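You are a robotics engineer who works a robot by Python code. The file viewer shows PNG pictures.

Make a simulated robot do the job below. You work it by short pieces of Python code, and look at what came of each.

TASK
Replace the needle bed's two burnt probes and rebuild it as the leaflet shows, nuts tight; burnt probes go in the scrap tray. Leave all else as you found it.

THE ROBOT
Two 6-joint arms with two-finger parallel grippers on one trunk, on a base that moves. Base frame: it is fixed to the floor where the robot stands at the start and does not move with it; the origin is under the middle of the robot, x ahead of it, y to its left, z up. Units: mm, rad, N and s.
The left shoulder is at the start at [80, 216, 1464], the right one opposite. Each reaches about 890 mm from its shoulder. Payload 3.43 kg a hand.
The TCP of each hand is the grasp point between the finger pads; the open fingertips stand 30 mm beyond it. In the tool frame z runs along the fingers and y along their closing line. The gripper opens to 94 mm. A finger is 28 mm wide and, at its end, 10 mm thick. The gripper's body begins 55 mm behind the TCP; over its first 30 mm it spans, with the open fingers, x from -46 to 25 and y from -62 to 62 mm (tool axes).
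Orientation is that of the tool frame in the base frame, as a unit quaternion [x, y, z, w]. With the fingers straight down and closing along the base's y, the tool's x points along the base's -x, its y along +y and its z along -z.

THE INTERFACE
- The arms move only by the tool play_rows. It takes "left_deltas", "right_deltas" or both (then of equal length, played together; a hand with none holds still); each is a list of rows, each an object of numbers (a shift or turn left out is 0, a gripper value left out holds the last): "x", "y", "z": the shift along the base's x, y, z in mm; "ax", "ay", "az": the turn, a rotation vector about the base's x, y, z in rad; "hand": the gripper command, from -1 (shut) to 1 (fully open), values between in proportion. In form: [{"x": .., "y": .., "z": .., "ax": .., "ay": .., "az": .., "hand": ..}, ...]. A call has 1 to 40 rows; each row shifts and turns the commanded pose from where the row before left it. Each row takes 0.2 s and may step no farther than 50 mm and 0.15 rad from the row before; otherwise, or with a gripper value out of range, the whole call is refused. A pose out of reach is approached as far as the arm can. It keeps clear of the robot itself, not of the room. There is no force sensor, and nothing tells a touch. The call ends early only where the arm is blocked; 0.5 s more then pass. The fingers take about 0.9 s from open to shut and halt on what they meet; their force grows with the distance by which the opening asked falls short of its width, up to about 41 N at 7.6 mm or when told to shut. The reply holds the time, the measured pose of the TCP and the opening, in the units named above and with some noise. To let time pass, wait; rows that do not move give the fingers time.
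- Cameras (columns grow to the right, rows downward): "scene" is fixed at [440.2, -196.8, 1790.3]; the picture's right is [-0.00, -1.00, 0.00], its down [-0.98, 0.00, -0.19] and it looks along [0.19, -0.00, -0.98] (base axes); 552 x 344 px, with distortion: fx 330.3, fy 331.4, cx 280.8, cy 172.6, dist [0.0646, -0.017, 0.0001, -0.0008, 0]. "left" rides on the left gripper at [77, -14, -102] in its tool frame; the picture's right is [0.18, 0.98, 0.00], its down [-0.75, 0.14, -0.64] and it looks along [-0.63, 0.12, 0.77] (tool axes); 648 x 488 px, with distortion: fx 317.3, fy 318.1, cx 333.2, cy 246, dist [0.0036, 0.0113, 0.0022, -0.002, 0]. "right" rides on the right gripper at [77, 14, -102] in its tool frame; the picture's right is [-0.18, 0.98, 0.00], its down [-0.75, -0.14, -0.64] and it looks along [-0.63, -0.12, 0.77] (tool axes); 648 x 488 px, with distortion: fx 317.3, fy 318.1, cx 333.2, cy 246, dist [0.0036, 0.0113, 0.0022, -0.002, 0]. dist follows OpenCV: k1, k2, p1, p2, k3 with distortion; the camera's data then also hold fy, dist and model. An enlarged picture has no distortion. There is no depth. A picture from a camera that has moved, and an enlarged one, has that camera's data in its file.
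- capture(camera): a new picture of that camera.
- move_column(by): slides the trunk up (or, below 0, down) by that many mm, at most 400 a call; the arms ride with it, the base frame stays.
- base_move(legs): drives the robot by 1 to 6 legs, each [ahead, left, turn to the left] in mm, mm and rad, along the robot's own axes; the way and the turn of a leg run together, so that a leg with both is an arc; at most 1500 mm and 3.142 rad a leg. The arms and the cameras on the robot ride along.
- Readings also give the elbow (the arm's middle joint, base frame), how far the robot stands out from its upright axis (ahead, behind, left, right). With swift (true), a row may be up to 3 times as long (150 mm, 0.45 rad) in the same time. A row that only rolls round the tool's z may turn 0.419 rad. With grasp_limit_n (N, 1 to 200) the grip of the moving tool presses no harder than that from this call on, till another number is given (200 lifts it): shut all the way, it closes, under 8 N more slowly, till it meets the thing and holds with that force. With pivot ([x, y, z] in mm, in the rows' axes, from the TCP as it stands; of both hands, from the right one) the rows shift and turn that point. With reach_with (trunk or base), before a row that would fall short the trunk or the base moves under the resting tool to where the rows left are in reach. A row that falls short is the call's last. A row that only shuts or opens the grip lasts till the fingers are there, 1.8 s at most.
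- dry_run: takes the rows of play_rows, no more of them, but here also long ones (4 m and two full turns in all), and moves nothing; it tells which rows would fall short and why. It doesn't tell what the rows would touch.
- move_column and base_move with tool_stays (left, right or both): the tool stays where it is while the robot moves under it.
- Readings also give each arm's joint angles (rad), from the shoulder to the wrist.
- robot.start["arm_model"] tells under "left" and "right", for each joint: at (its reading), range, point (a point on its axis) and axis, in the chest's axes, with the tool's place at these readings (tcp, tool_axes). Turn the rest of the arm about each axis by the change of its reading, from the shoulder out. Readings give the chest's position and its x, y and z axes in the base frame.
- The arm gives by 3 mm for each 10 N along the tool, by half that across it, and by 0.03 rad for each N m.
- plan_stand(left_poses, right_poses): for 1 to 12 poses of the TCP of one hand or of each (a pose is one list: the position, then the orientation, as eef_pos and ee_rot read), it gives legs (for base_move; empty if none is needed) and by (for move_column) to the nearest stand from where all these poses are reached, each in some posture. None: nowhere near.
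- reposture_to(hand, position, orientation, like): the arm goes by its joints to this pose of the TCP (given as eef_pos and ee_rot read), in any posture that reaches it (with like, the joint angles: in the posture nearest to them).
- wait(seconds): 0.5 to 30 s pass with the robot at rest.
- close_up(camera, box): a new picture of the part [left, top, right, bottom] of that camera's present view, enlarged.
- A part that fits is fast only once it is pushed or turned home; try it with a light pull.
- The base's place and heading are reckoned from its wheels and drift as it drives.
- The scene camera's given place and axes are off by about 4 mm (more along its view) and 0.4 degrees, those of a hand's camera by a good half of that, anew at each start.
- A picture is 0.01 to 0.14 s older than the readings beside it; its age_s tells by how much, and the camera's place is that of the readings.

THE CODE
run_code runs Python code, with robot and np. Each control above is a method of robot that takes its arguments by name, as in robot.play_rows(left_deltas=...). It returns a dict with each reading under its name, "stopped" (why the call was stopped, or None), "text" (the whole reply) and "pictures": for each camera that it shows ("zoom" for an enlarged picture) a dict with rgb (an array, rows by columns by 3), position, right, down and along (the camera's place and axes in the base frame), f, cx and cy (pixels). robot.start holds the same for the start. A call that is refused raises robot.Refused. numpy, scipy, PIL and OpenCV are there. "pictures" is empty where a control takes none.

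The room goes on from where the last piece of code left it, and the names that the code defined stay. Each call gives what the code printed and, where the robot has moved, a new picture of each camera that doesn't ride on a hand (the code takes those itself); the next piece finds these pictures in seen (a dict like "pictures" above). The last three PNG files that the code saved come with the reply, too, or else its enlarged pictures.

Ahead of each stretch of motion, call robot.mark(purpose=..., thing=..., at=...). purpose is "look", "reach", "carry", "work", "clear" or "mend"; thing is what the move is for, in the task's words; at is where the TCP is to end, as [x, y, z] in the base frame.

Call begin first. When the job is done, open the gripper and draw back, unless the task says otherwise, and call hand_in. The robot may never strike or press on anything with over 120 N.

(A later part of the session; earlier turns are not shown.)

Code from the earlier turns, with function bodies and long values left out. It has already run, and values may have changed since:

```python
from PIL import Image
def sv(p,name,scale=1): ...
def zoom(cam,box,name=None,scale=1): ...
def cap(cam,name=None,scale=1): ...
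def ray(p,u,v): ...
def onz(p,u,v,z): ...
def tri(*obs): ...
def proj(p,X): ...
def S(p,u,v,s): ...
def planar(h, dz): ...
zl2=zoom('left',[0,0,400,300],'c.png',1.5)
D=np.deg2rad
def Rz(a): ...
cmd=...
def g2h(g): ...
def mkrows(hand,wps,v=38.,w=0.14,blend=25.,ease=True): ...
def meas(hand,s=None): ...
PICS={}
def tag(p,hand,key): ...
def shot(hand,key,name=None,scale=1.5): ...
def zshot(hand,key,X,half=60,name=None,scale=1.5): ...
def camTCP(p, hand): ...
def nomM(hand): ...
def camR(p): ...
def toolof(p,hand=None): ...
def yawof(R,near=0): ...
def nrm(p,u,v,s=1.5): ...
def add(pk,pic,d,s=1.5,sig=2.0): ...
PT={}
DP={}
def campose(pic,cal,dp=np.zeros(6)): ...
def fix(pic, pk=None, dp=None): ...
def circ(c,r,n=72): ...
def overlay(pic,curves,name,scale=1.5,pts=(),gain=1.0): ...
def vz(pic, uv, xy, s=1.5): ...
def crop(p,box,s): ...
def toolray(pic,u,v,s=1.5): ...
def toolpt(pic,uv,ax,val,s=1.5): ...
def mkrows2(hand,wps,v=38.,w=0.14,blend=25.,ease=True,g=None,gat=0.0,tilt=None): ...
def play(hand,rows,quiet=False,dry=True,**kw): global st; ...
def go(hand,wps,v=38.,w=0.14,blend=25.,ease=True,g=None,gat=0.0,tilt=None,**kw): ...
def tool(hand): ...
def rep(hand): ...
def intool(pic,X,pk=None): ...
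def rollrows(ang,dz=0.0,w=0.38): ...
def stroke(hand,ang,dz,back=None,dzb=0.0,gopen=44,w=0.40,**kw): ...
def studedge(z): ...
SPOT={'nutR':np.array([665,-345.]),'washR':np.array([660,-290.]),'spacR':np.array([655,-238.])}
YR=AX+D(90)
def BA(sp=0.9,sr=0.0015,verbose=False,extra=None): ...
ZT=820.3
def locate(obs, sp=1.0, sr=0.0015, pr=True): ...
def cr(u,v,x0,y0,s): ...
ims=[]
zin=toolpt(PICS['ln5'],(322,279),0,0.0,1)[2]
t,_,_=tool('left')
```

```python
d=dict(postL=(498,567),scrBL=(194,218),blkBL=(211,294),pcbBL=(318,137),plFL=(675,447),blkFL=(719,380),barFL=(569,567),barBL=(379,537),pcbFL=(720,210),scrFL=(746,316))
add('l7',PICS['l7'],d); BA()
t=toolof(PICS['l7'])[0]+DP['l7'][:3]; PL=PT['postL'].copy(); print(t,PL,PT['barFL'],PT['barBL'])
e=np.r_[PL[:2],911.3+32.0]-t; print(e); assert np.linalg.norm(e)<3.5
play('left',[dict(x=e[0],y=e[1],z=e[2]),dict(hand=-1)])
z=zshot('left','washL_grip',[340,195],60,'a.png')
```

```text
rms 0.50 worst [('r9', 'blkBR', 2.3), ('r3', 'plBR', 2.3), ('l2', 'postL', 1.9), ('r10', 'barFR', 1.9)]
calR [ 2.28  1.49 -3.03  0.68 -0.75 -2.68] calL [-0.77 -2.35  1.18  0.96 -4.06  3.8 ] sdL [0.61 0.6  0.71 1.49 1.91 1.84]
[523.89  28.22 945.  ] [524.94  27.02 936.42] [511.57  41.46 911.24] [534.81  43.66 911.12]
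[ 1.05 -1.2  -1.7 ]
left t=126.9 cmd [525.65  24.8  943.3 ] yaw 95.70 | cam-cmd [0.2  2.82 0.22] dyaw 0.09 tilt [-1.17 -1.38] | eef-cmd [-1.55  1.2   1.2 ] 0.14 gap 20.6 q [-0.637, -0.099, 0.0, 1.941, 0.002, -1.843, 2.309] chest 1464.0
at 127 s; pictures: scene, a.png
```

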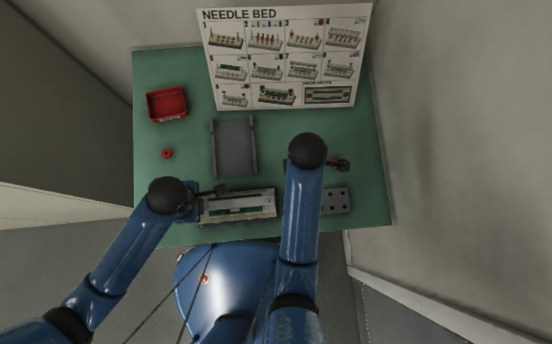

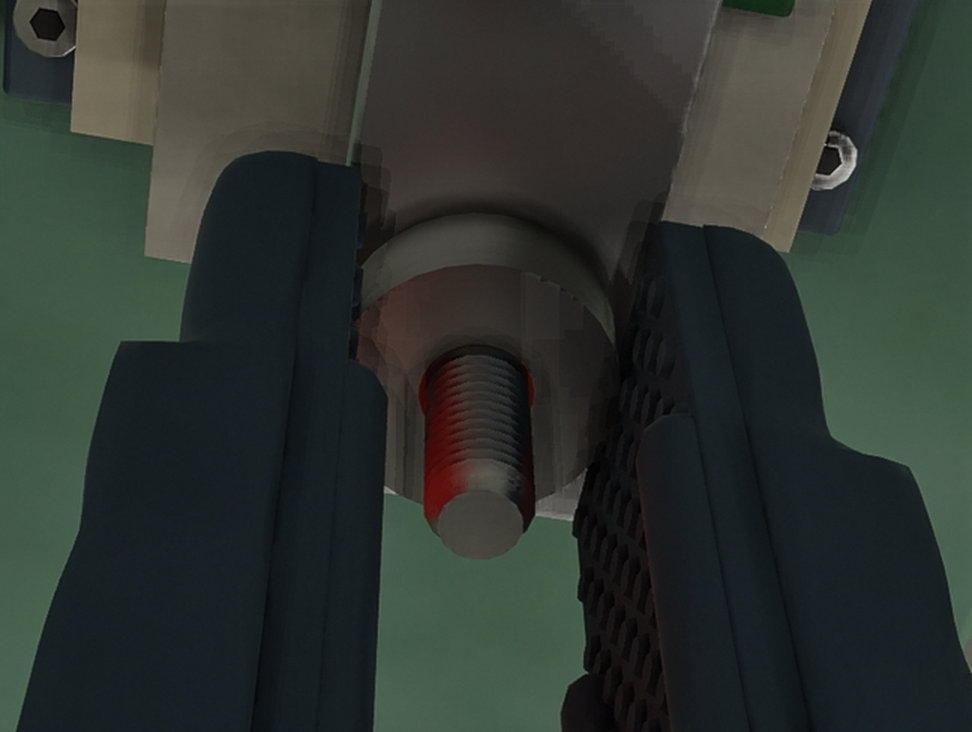

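```python
robot.mark(purpose='carry',thing='left washer',at=[625,140,851])
go('left',[dict(dp=[0,0,38],v=14,b=6),dict(p=[575,85,972],b=35),dict(p=[625,140,890],b=20),dict(p=[625,140,850.3],v=14)])
zshot('left','t4',[340,195],60)
robot.mark(purpose='clear',thing='left washer',at=[585,150,960])
play('left',[dict(hand=g2h(40))])
z=zshot('left','washL_down',[340,195],60)
Image.fromarray(np.hstack([PICS['t4']['rgb'],z['rgb']])).save('a.png')
go('left',[dict(dp=[0,0,55],b=35),dict(p=[585,150,960])])
MID=(PT['postL']+PT['postR'])/2; u=PT['postL']-PT['postR']; AX=np.arctan2(-u[0],u[1]); print(MID,np.rad2deg(AX),np.linalg.norm(u))
robot.mark(purpose='reach',thing='bar',at=[MID[0],MID[1],931])
go('right',[dict(p=[570,-170,978],b=40),dict(p=[MID[0]-1,MID[1],975],b=15),dict(p=[MID[0]-1,MID[1],958],v=15)],g=44)
shot('right','r14','b.png'); zshot('right','r14z',[330,150],110,'c.png')
```

```text
left t=129.6 cmd [625.  140.  850.3] yaw 95.70 | cam-cmd [0.4  3.87 1.5 ] dyaw 0.07 tilt [2.08 1.94] | eef-cmd [0.4 2.1 1.3] 0.22 gap 20.6 q [-0.204, 0.026, 0.0, 1.518, -0.003, -1.543, 1.874] chest 1464.1
left t=130.3 cmd [625.  140.  850.3] yaw 95.70 | cam-cmd [ 0.43  3.17 -0.53] dyaw 0.10 tilt [0.8 1.1] | eef-cmd [ 0.   2.9 -0.3] 0.14 gap 39.7 q [-0.204, 0.026, 0.0, 1.513, -0.002, -1.539, 1.874] chest 1464.0
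left t=131.8 cmd [585. 150. 960.] yaw 95.70 | cam-cmd [-0.72  1.21  1.59] dyaw 0.10 tilt [2.17 0.53] | eef-cmd [-1.3  1.7  1.7] 0.14 gap 39.7 q [-0.204, -0.082, 0.0, 1.979, -0.003, -1.895, 1.874] chest 1464.0
[534.25 -64.31 936.58] 5.8194661510943675 183.60434759960543
right t=133.7 cmd [533.25 -64.31 958.  ] yaw 95.70 | cam-cmd [0.57 0.92 1.58] dyaw -0.15 tilt [-2.05  3.77] | eef-cmd [-0.45 -1.19  0.8 ] -0.02 gap 43.5 q [-0.517, -0.129, 0.0, 2.021, 0.003, -1.892, -1.152] chest 1464.0
at 134 s; pictures: scene, a.png, b.png, c.png
```

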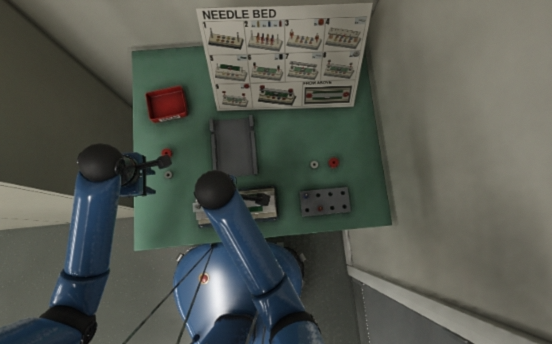

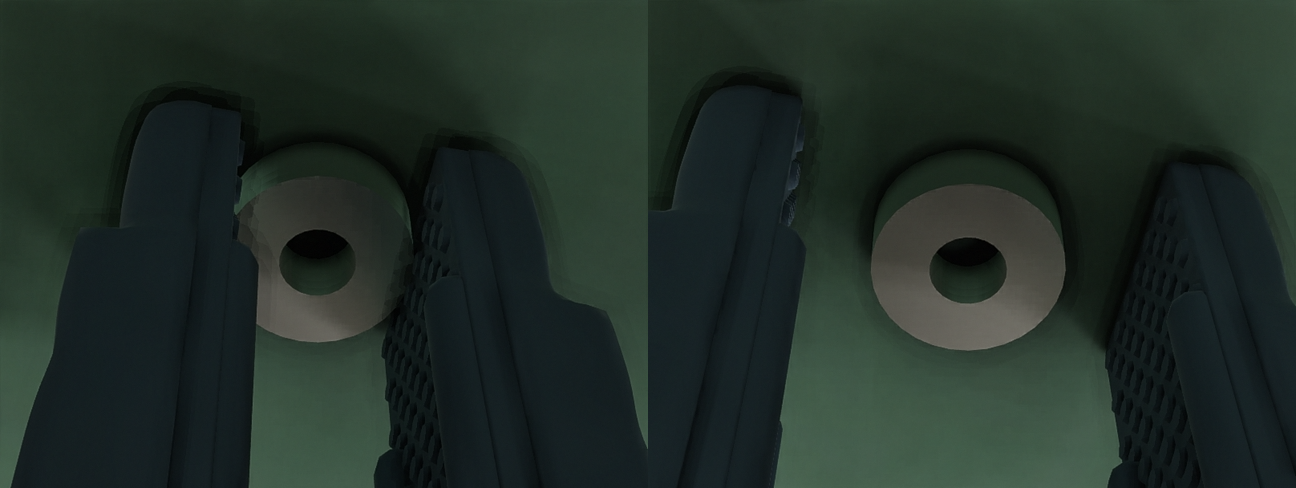

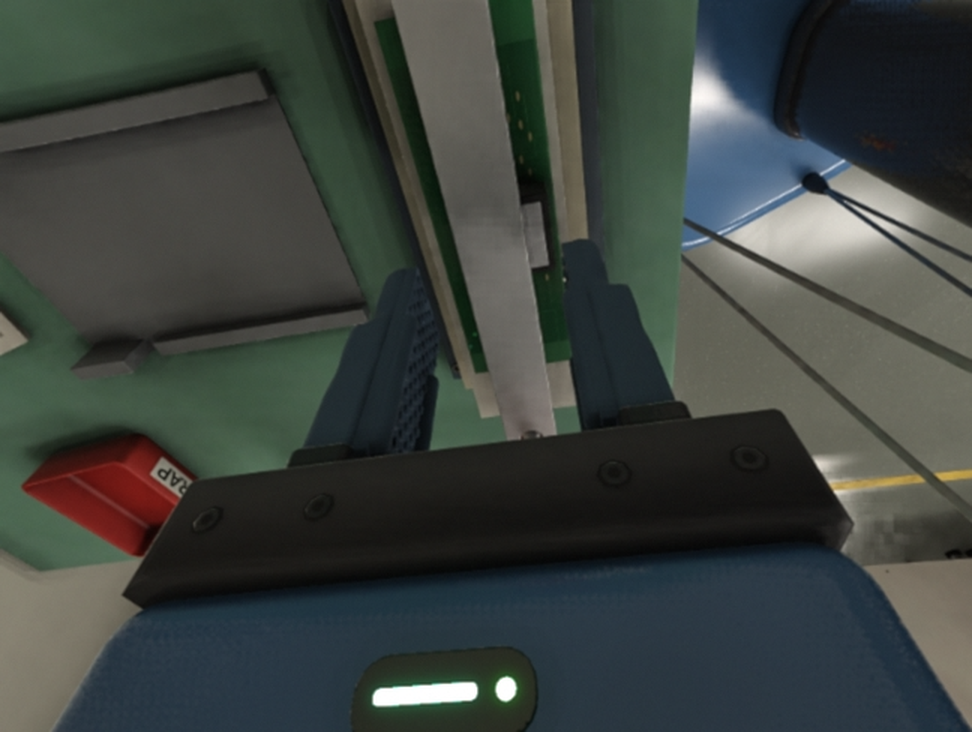

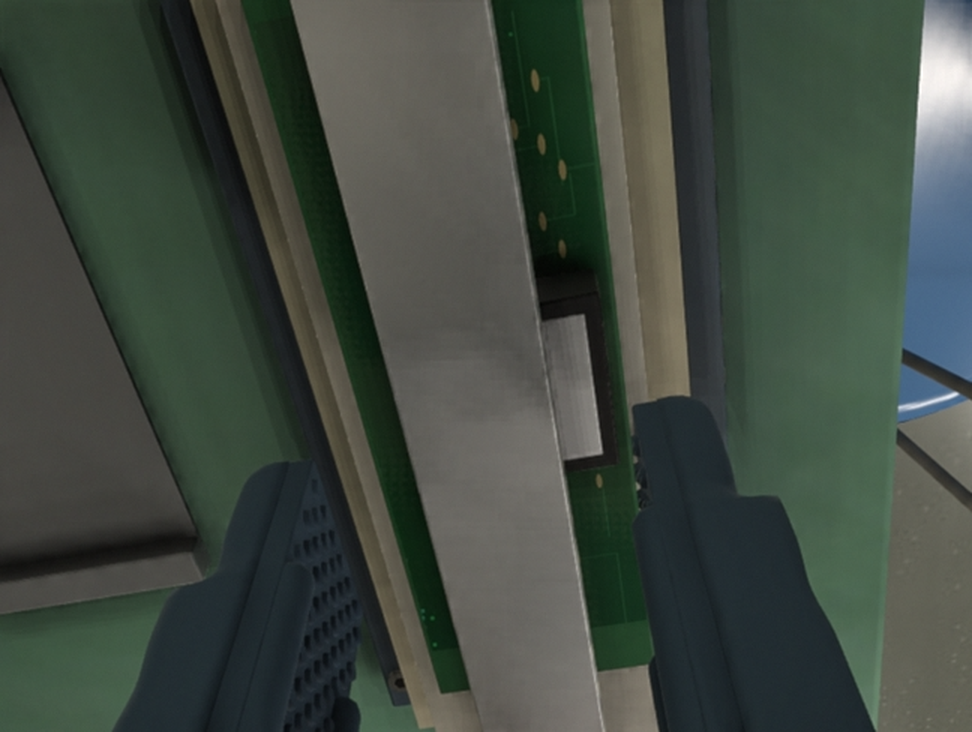

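```python
A=[S(fix(PICS['rest1'],'r9'),297,572,1.5),S(fix(zl2,'l1'),447,169,1.5),S(fix(PICS['l2'],'l2'),691,322,1.5)]
print('leaf corner',tri(*A))
print('leaf 5',tri(S(fix(zl2,'l1'),350,335,1.5),S(fix(PICS['l2'],'l2'),792,409,1.5)),tri(S(fix(zl2,'l1'),280,553,1.5),S(fix(PICS['l2'],'l2'),955,514,1.5)))
add('r14',PICS['r14z'],dict(pcbBL=(441,692),railFLi=(193,551),railFLo=(203,582)))
add('r14',PICS['r14'],dict(pcbBR=(375,22),plBL=(481,417),railFRo=(258,73),railFRi=(269,98),railBLi=(153,343),railBLo=(162,355),blkL_fi=(124,361),blkL_fo=(135,373),blkL_bi=(72,368),blkL_bo=(84,378)),sig=1.5)
BA(); t=toolof(PICS['r14'])[0]+DP['r14'][:3]; print(t,t-cmd['right']['p'])
MID=(PT['postL']+PT['postR'])/2
e=np.r_[MID[:2],930.5]-t; print(e)
go('right',[dict(dp=e,yaw=D(95.9))],v=14)
z=shot('right','bar_pre','a.png')
```

```text
leaf corner (array([827.87,   8.52, 825.23]), [0.4997399988183815, 0.6068817804320062, 0.9023443833188939])
leaf 5 (array([873.  ,  -7.23, 896.79]), [0.5448175202436919, 0.5448175202437547]) (array([919.61,  -6.76, 970.9 ]), [0.4613158205751712, 0.46131582057533066])
rms 0.50 worst [('r9', 'blkBR', 2.4), ('r3', 'plBR', 2.3), ('r10', 'barFR', 1.9), ('l3', 'plBL', 1.9)]
calR [ 2.42  1.51 -3.03  0.77 -0.58 -2.52] calL [-0.82 -2.45  1.23  0.86 -3.93  3.94] sdL [0.61 0.59 0.7  1.49 1.89 1.83]
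[533.91 -64.56 959.59] [ 0.66 -0.25  1.59]
[  0.36   0.38 -29.09]
right t=134.8 cmd [533.61 -63.92 928.91] yaw 95.90 | cam-cmd [-0.16  0.98 -0.16] dyaw -0.26 tilt [-2.48  2.19] | eef-cmd [-0.61 -0.68 -0.41] -0.22 gap 43.5 q [-0.52, -0.14, 0.0, 1.937, 0.003, -1.798, -1.15] chest 1464.0
at 135 s; pictures: scene, a.png
```

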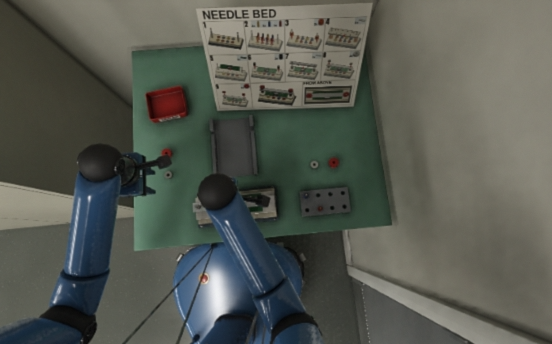

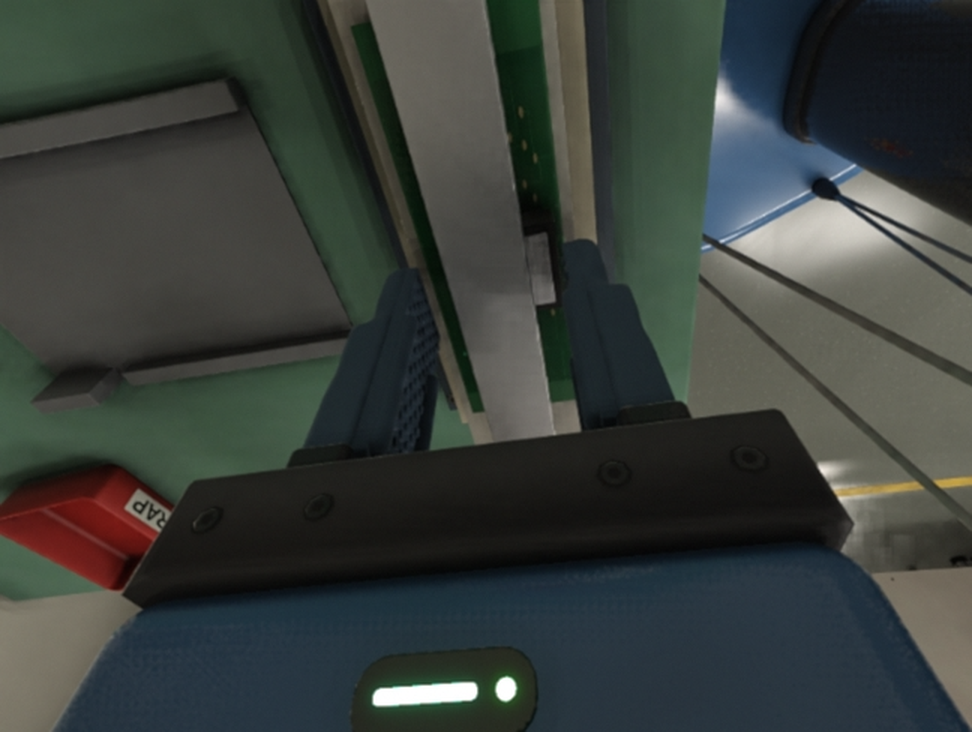

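```python
play('right',[dict(hand=-1)])
shot('right','bar_grip','a.png'); zshot('right','bar_gripA',[300,80],80); zshot('right','bar_gripB',[335,230],70)
TEACH={'bar':dict(cmd['right'],p=cmd['right']['p'].copy())}
robot.mark(purpose='carry',thing='bar',at=[785,-39,872])
go('right',[dict(dp=[0,0,44])],v=9)
shot('right','bar_up','b.png')
zoom('scene',[185,170,295,240],'c.png',1.5)
```

```text
right t=135.8 cmd [533.61 -63.92 928.91] yaw 95.90 | cam-cmd [ 0.03  1.01 -0.04] dyaw -0.26 tilt [-2.51  2.41] | eef-cmd [-0.41 -0.68 -0.31] -0.22 gap 23.3 q [-0.52, -0.14, 0.0, 1.937, 0.003, -1.798, -1.15] chest 1464.0
right t=137.5 cmd [533.61 -63.92 972.91] yaw 95.90 | cam-cmd [ 2.2  -0.85  0.99] dyaw -0.21 tilt [-2.26  2.75] | eef-cmd [ 2.29 -2.68  2.09] -0.22 gap 23.3 q [-0.511, -0.115, 0.0, 2.056, 0.005, -1.939, -1.157] chest 1464.0
at 138 s; pictures: scene, a.png, b.png, c.png
```

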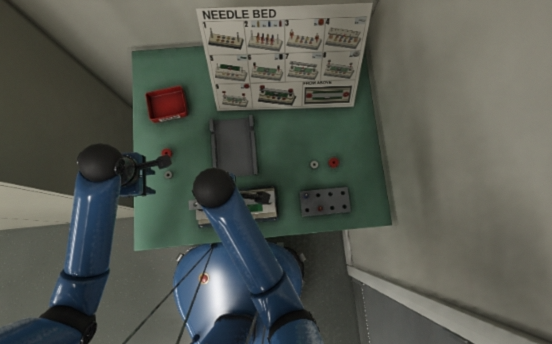

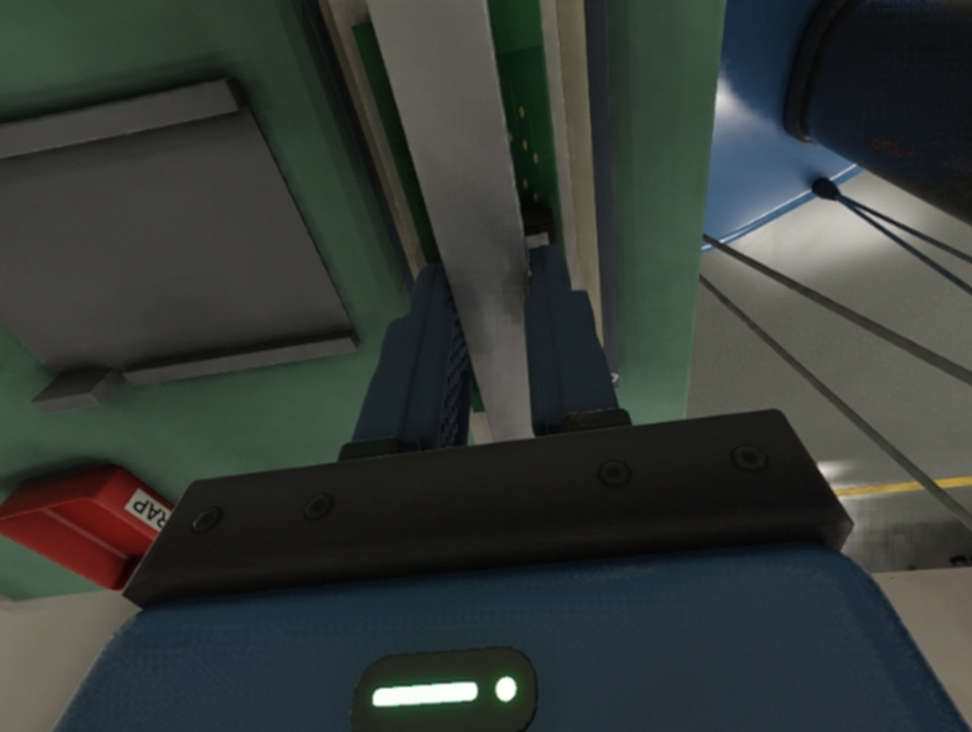

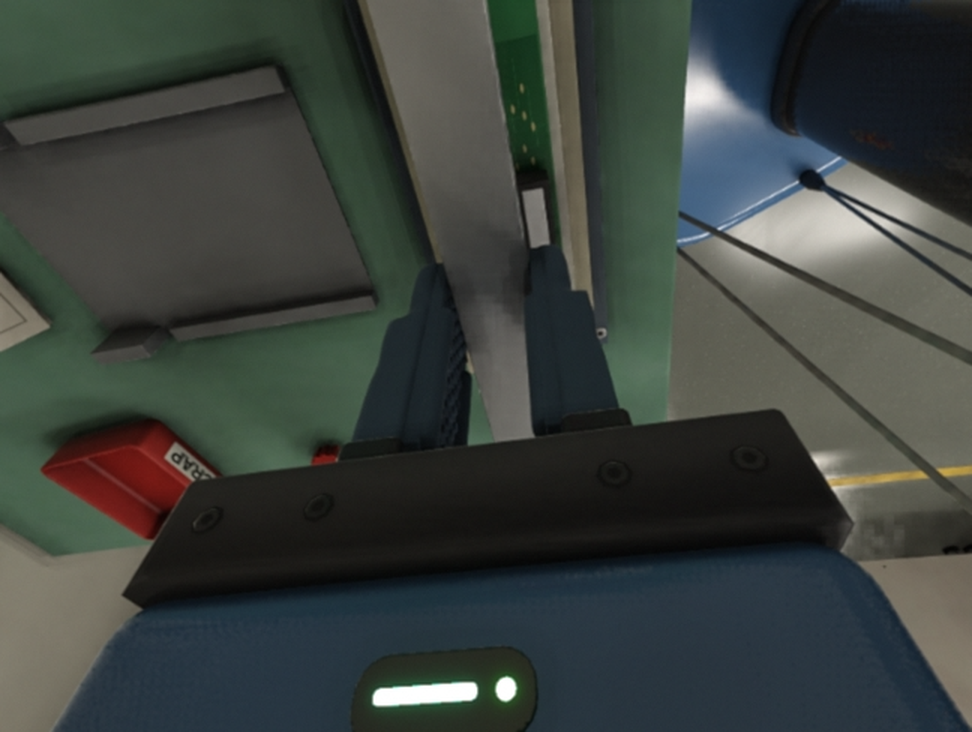

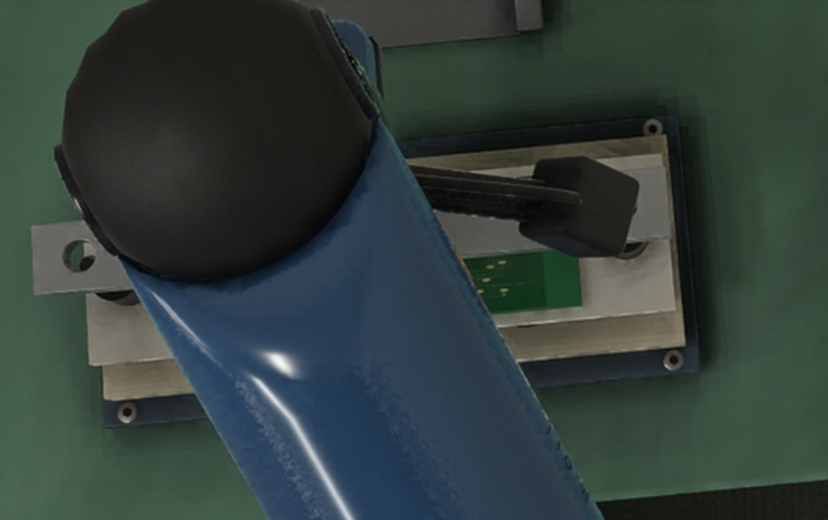

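```python
BLK=np.mean([PT[k] for k in ['blkR_fi','blkR_fo','blkR_bi','blkR_bo','blkL_fi','blkL_fo','blkL_bi','blkL_bo']],0); print(BLK,[ (k,PT[k]) for k in PT if k.startswith('blkL_') or k.startswith('blkR_')])
go('right',[dict(p=[640,-54,965],b=50),dict(p=[BLK[0]-1,BLK[1],925],b=25),dict(p=[BLK[0]-1,BLK[1],880],v=15)],v=32)
shot('right','r15','a.png'); zoom('scene',[185,90,295,160],'c.png',1.5)
```

```text
[785.11 -38.44 842.89] [('blkL_bi', array([795.55,  17.71, 843.96])), ('blkL_bo', array([795.84,  26.87, 843.21])), ('blkR_bi', array([807.39, -92.17, 843.19])), ('blkR_bo', array([ 807.5 , -101.61,  843.59])), ('blkR_fi', array([772.99, -95.87, 843.5 ])), ('blkR_fo', array([ 774.49, -104.22,  842.48])), ('blkL_fi', array([762.32,  14.87, 842.73])), ('blkL_fo', array([764.83,  26.87, 840.48]))]
right t=140.3 cmd [784.11 -38.44 880.  ] yaw 95.90 | cam-cmd [0.55 2.25 0.71] dyaw -0.25 tilt [0.61 2.67] | eef-cmd [0.19 0.74 0.2 ] -0.06 gap 23.3 q [-0.333, 0.628, 0.0, 0.719, 0.002, -1.344, -1.339] chest 1464.0
at 140 s; pictures: scene, a.png, c.png
```

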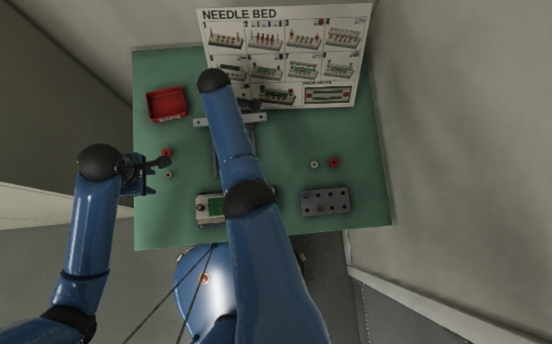

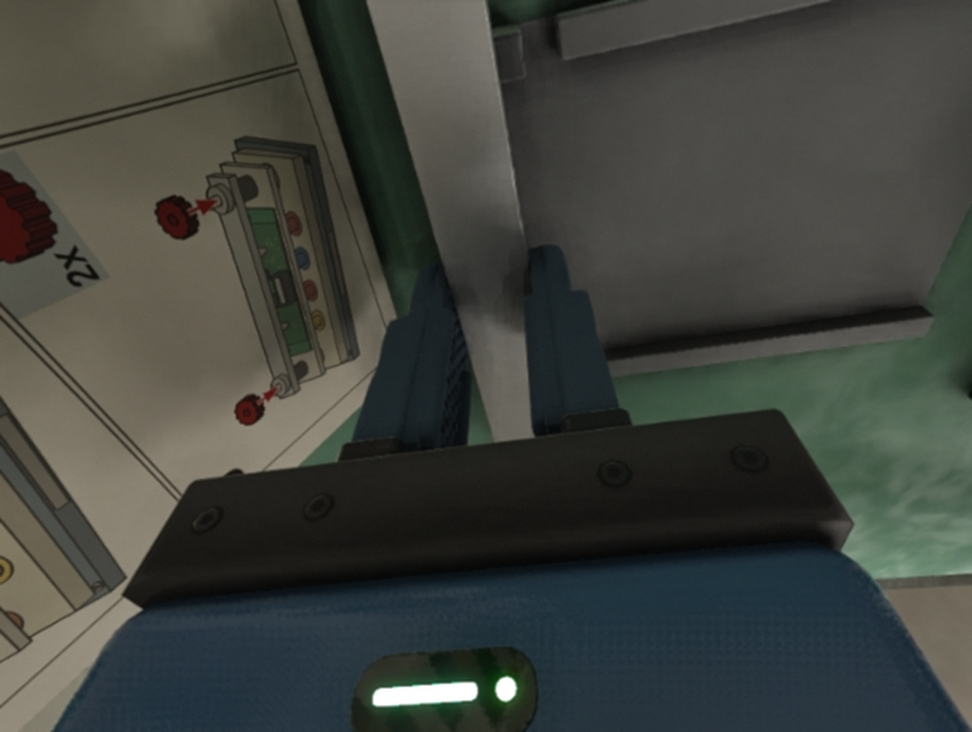

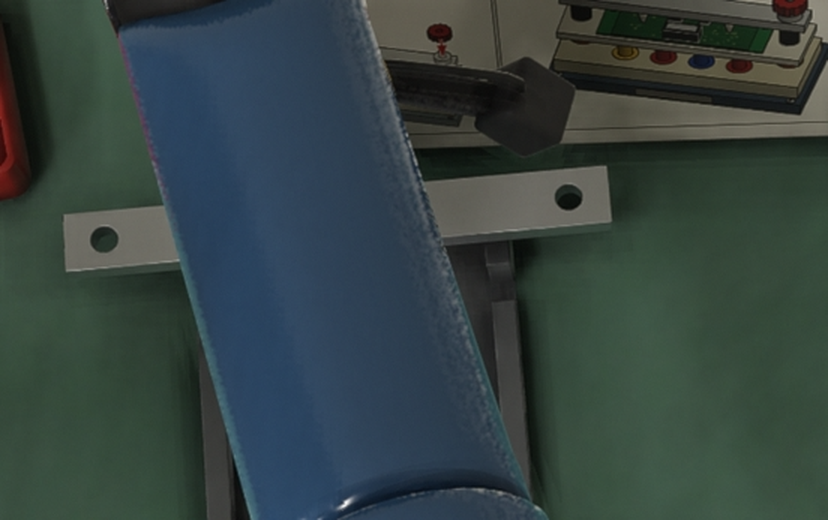

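```python
add('r15',PICS['r15'],dict(blkR_fo=(521,32),blkR_fi=(526,78),railBRo=(557,15),railBRi=(561,60),railFLi=(933,317),railFLo=(927,337)),sig=1.5)
play('right',[dict(z=-6,y=-0.5),dict(z=-4.5)])
shot('right','bar_set0')
robot.mark(purpose='clear',thing='bar',at=[780,-40,920])
play('right',[dict(hand=g2h(40))])
shot('right','bar_set1','a.png'); TEACH['bar_rest']=dict(cmd['right'],p=cmd['right']['p'].copy())
robot.mark(purpose='reach',thing='right spacer',at=[543,-156,910])
go('right',[dict(dp=[0,0,40],b=18),dict(p=[745,-55,935])])
shot('right','r16','b.png')
go('right',[dict(p=[600,-135,980],b=40),dict(p=[542.3,-155.5,976],b=10),dict(p=[542.3,-155.5,950],v=15)],g=36)
zshot('right','r17',[330,150],90,'c.png'); shot('right','r17f')
```

```text
right t=141.2 cmd [784.11 -38.94 869.5 ] yaw 95.90 | cam-cmd [0.51 1.47 2.62] dyaw -0.19 tilt [1.22 2.74] | eef-cmd [0.09 1.14 2.4 ] -0.06 gap 23.3 q [-0.33, 0.649, 0.0, 0.649, 0.003, -1.297, -1.34] chest 1464.5
right t=142.2 cmd [784.11 -38.94 869.5 ] yaw 95.90 | cam-cmd [-0.02  1.91 -0.08] dyaw -0.22 tilt [2.35 1.27] | eef-cmd [-1.61  1.14  1.  ] -0.06 gap 40.5 q [-0.332, 0.648, 0.0, 0.649, 0.003, -1.293, -1.34] chest 1464.0
right t=143.4 cmd [745. -55. 935.] yaw 95.90 | cam-cmd [2.14 1.72 2.41] dyaw -0.18 tilt [3.36 3.69] | eef-cmd [1.2 0.1 1.1] -0.06 gap 40.5 q [-0.325, 0.421, 0.0, 1.244, 0.003, -1.662, -1.346] chest 1464.0
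right t=145.6 cmd [ 542.3 -155.5  950. ] yaw 95.90 | cam-cmd [1.23 0.86 1.21] dyaw -0.15 tilt [2.72 5.03] | eef-cmd [2.2 0.  0.4] -0.06 gap 36.1 q [-0.209, -0.199, 0.0, 2.058, 0.003, -1.857, -1.461] chest 1464.0
at 146 s; pictures: scene, a.png, b.png, c.png
```

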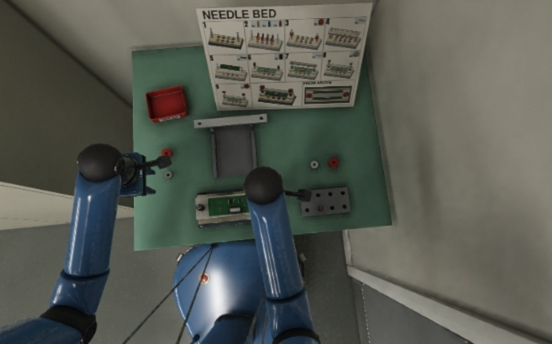

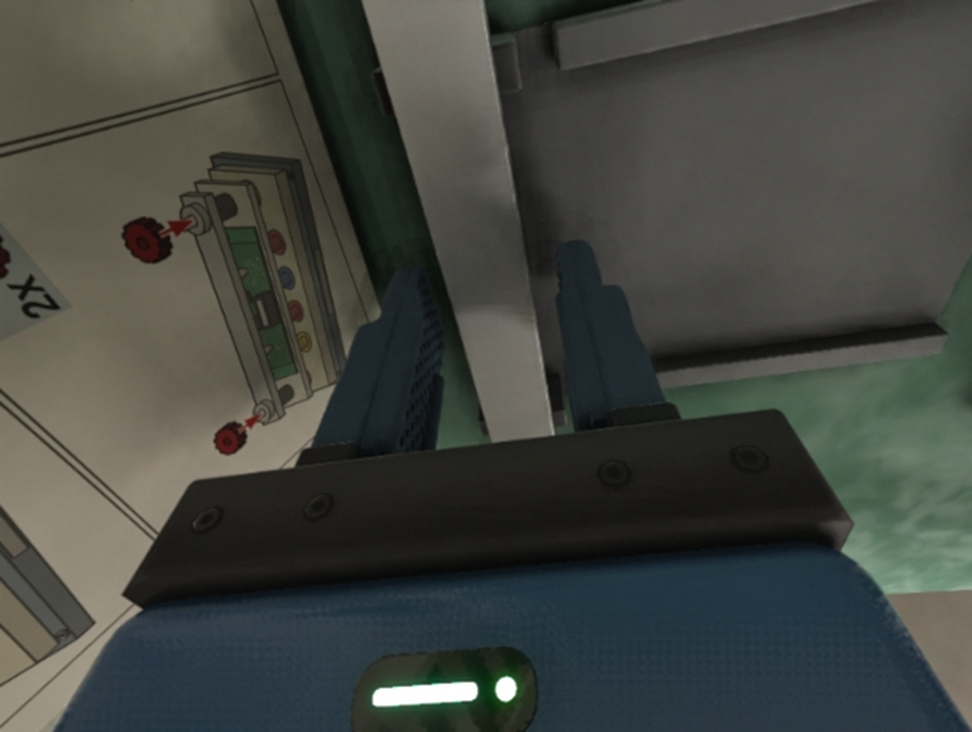

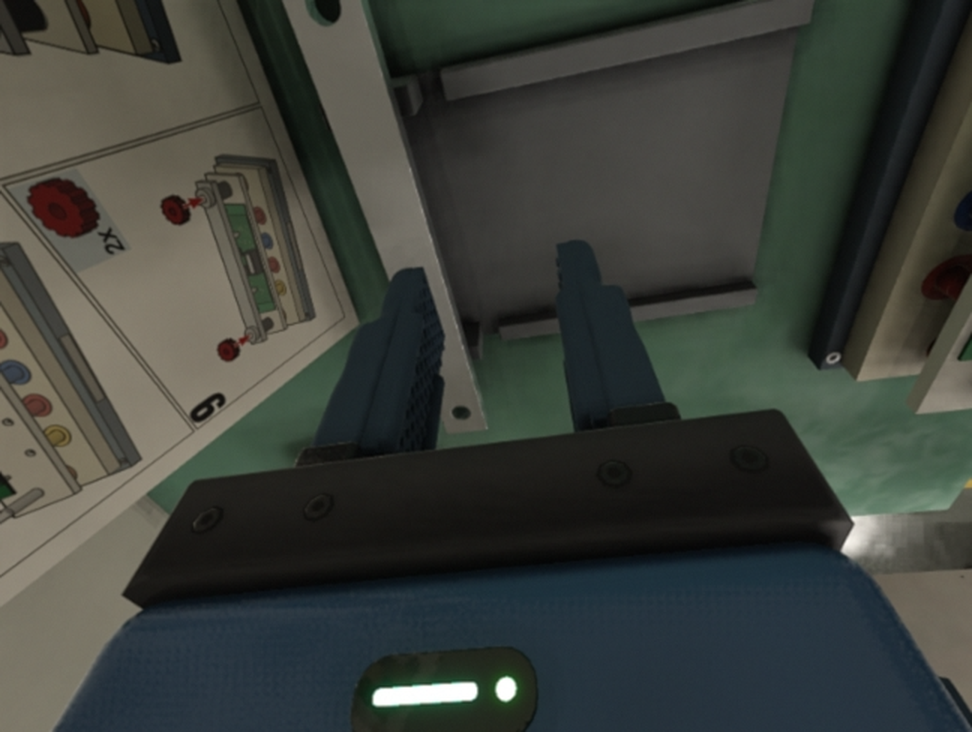

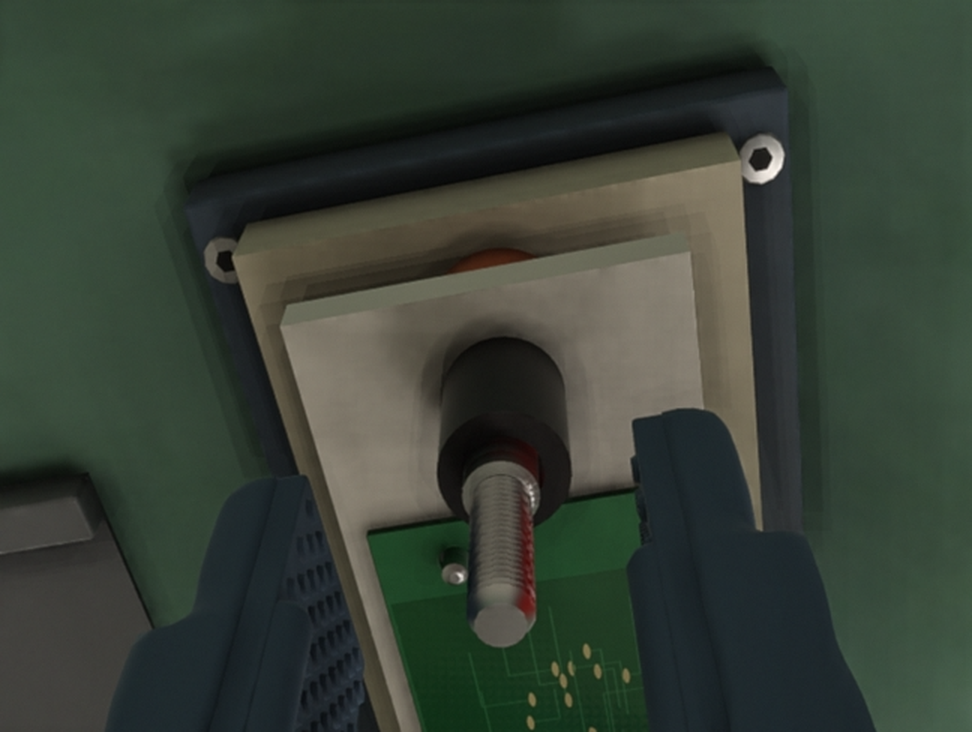

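```python
d=dict(postR=(500,625),scrFR=(762,159),blkBR=(233,257),blkFR=(740,158),plBR=(280,325),plFR=(691,251),pcbBR=(367,534),pinR=(456,576))
add('r17',PICS['r17'],d)
add('r16',PICS['r16'],dict(railBRo=(441,69),railBRi=(447,100),railFRi=(811,21),railFLi=(757,290),railFLo=(756,305),railBLo=(502,339),scrBL=(833,358),blkBL=(858,381),plBL=(917,413)),sig=1.5)
BA(); t=toolof(PICS['r17'])[0]+DP['r17'][:3]; print(t,t-cmd['right']['p'],PT['postR'])
z=zshot('right','r17z',[333,185],35)
a=fix(z,'r17'); P=PT['postR']
overlay(a,[],'a.png',gain=1.6)
overlay(a,[circ([P[0],P[1],901.6],9),circ([P[0],P[1],901.6],5.4),circ([P[0],P[1],909],5),circ([P[0],P[1],911],4),circ(P,2.9)],'b.png',gain=1.6)
```

```text
rms 0.51 worst [('r9', 'blkBR', 2.5), ('r3', 'plBR', 2.3), ('r10', 'barFR', 2.0), ('l3', 'plBL', 1.9)]
calR [ 2.57  1.41 -3.02  0.84 -0.53 -2.69] calL [-0.86 -2.46  1.08  1.01 -4.01  4.27] sdL [0.6  0.58 0.68 1.48 1.88 1.77]
[ 544.75 -155.78  950.74] [ 2.45 -0.28  0.74] [ 543.46 -155.47  936.73]
at 146 s; pictures: a.png, b.png
```

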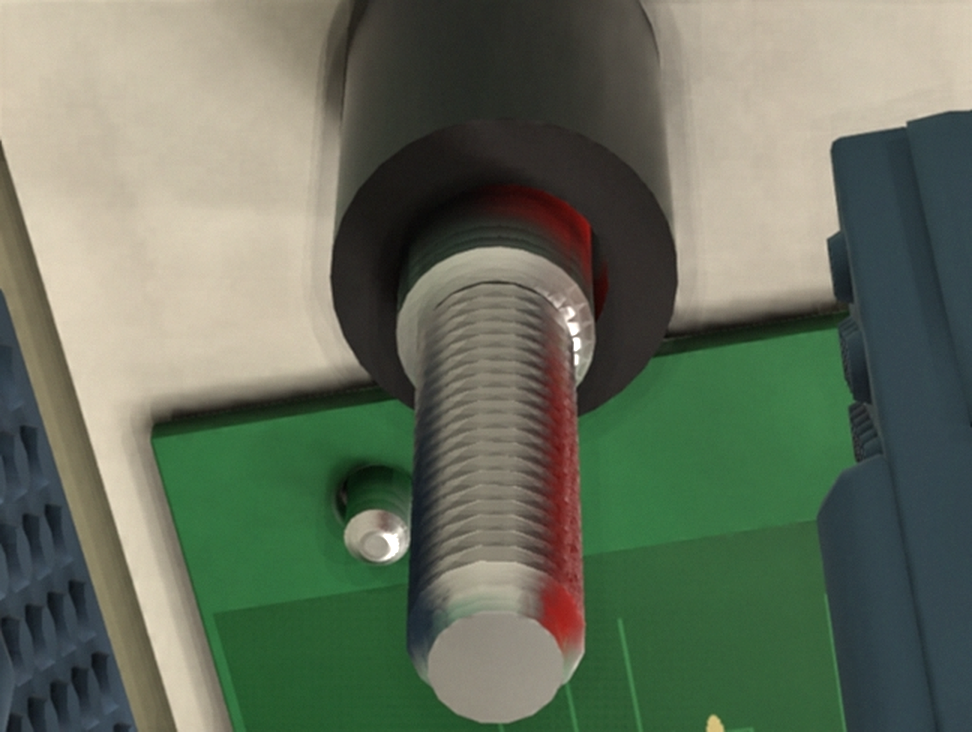

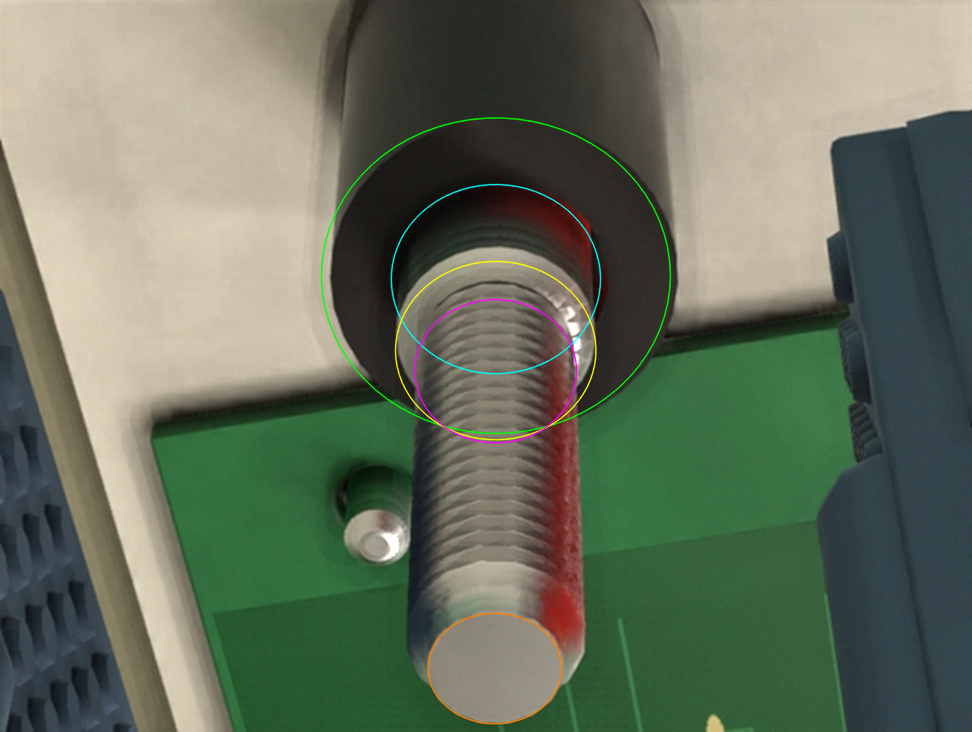

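```python
e=np.r_[PT['postR'][:2]+[-0.3,0],914]-t
go('right',[dict(dp=e)],v=14,tilt=(0.002,0.003))
play('right',[dict(hand=-1)])
z=zshot('right','spacR_grip',[330,190],70,'a.png')
robot.mark(purpose='carry',thing='right spacer',at=[655,-235,856])
go('right',[dict(dp=[0,0,68],v=14,b=5),dict(p=[600,-197,975],b=35),dict(p=[655,-235,895],b=20),dict(p=[655,-235,858],v=15)])
z=zshot('right','t5',[330,190],70,'b.png'); shot('right','r18','c.png')
```

```text
right t=146.8 cmd [ 540.71 -155.19  913.26] yaw 95.90 | cam-cmd [-0.28  0.06  0.63] dyaw -0.23 tilt [ 0.67 -6.55] | eef-cmd [ 0.39 -0.91  1.34] -0.06 gap 36.1 q [-0.222, -0.216, 0.0, 1.96, -0.005, -1.744, -1.45] chest 1464.0
right t=147.9 cmd [ 540.71 -155.19  913.26] yaw 95.90 | cam-cmd [2.23 0.9  0.97] dyaw -0.22 tilt [ 1.81 -6.1 ] | eef-cmd [ 2.49 -0.01  1.14] -0.06 gap 16.6 q [-0.222, -0.215, 0.0, 1.958, -0.005, -1.74, -1.45] chest 1464.4
right t=150.8 cmd [ 655. -235.  858.] yaw 95.90 | cam-cmd [ 0.51  0.48 -1.1 ] dyaw -0.12 tilt [ 0.99 -6.55] | eef-cmd [1.4 0.1 0.3] -0.15 gap 16.6 q [0.047, 0.089, 0.0, 1.464, -0.005, -1.552, -1.717] chest 1464.4
at 151 s; pictures: scene, a.png, b.png, c.png
```

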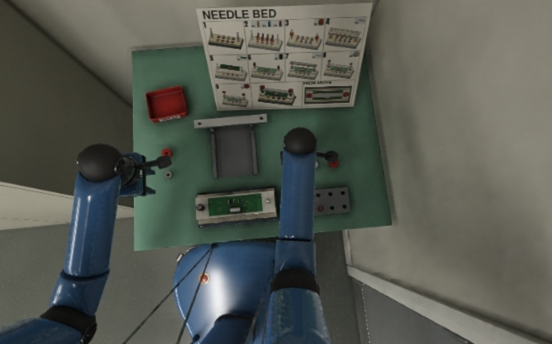

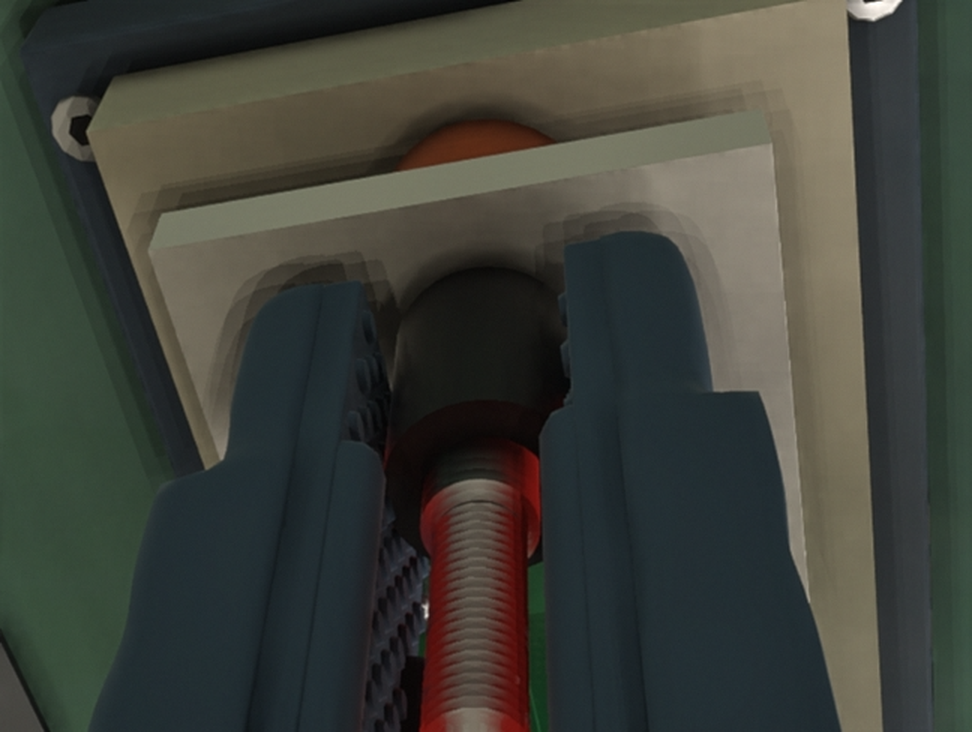

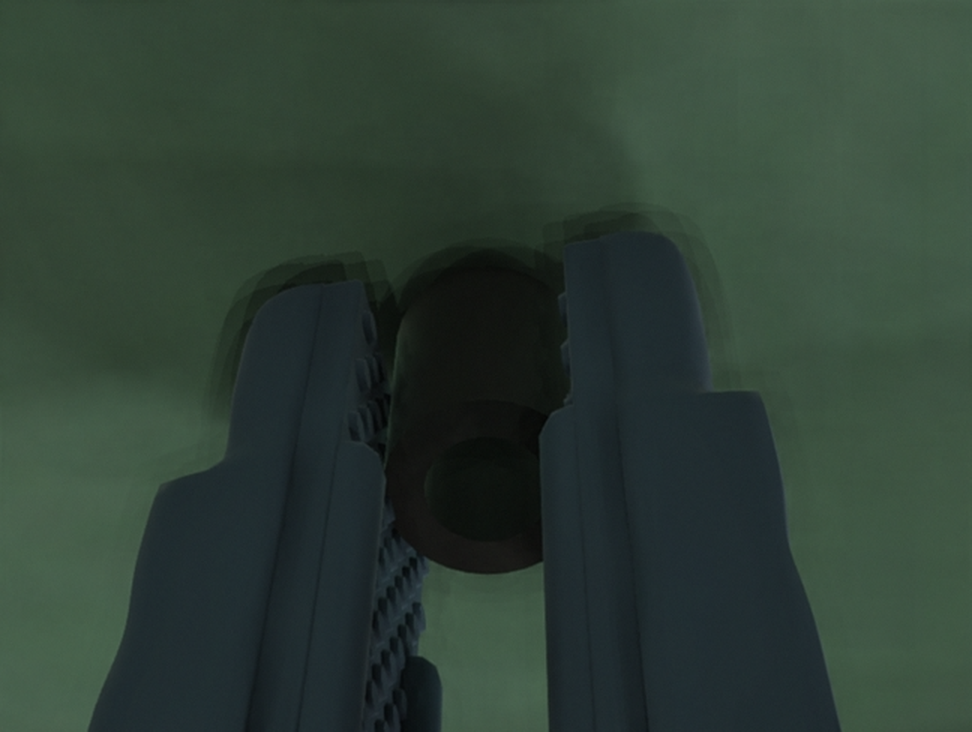

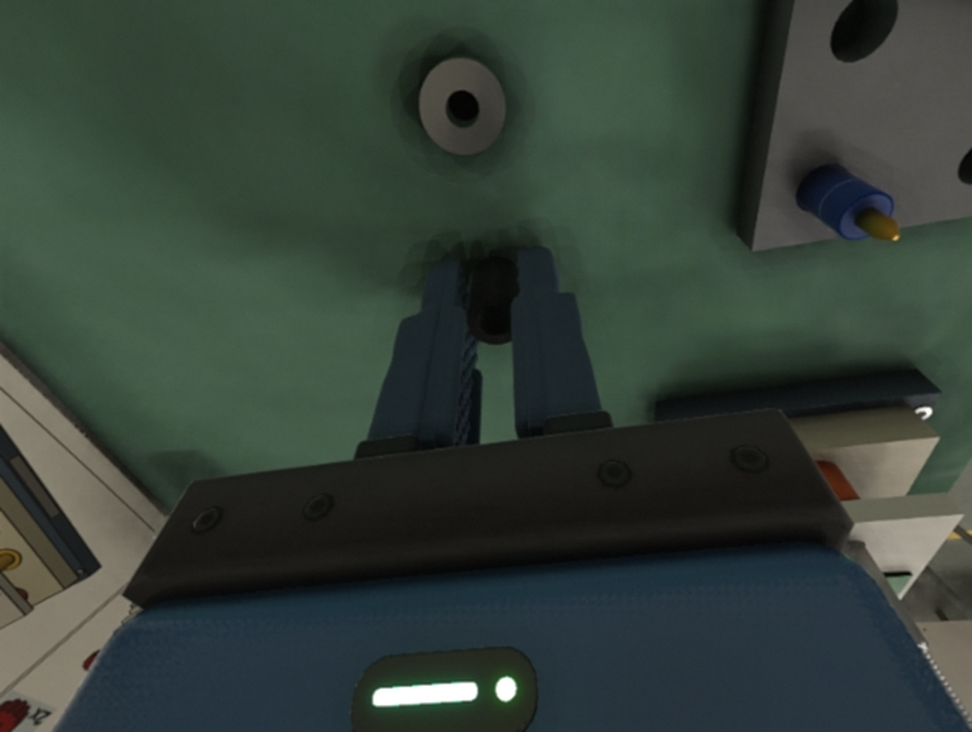

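```python
add('r18',PICS['r18'],dict(kBL=(751,251),bluetip=(899,238),blkFR=(940,436),plFR=(964,515),washR=(463,106)),sig=1.2)
play('right',[dict(z=-2.4)],quiet=True)
robot.mark(purpose='clear',thing='right spacer',at=[610,-200,965])
play('right',[dict(hand=g2h(36))])
z=zshot('right','spacR_down',[330,190],70,'a.png')
go('right',[dict(dp=[0,0,60],b=30),dict(p=[615,-205,965])],tilt=(0.0,-0.0015))
shot('right','r19','b.png')
robot.mark(purpose='reach',thing='left spacer',at=[525,27,914])
go('left',[dict(p=[555,85,980],b=35),dict(p=[525,25.5,976],b=8),dict(p=[525,25.5,915],v=15)],g=36)
z=zshot('left','l8',[335,170],85,'c.png')
```

```text
right t=151.9 cmd [ 655.  -235.   855.6] yaw 95.90 | cam-cmd [-0.84  0.82  0.28] dyaw -0.14 tilt [-1.79 -5.19] | eef-cmd [-0.3 -0.6  0.1] -0.15 gap 35.7 q [0.047, 0.091, 0.0, 1.456, -0.005, -1.546, -1.717] chest 1463.3
right t=153.3 cmd [ 615. -205.  965.] yaw 95.90 | cam-cmd [-4.2  -0.78  1.75] dyaw -0.17 tilt [ 3.13 -9.99] | eef-cmd [-2.6 -2.2  1.5] -0.06 gap 35.7 q [-0.031, -0.019, 0.0, 1.93, -0.007, -1.909, -1.642] chest 1463.3
left t=155.4 cmd [525.   25.5 915. ] yaw 95.70 | cam-cmd [-0.29  2.79  1.24] dyaw 0.09 tilt [1.47 2.28] | eef-cmd [-1.   1.4  2.2] 0.22 gap 35.6 q [-0.641, -0.112, 0.0, 1.864, -0.003, -1.754, 2.311] chest 1463.3
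at 155 s; pictures: scene, a.png, b.png, c.png
```

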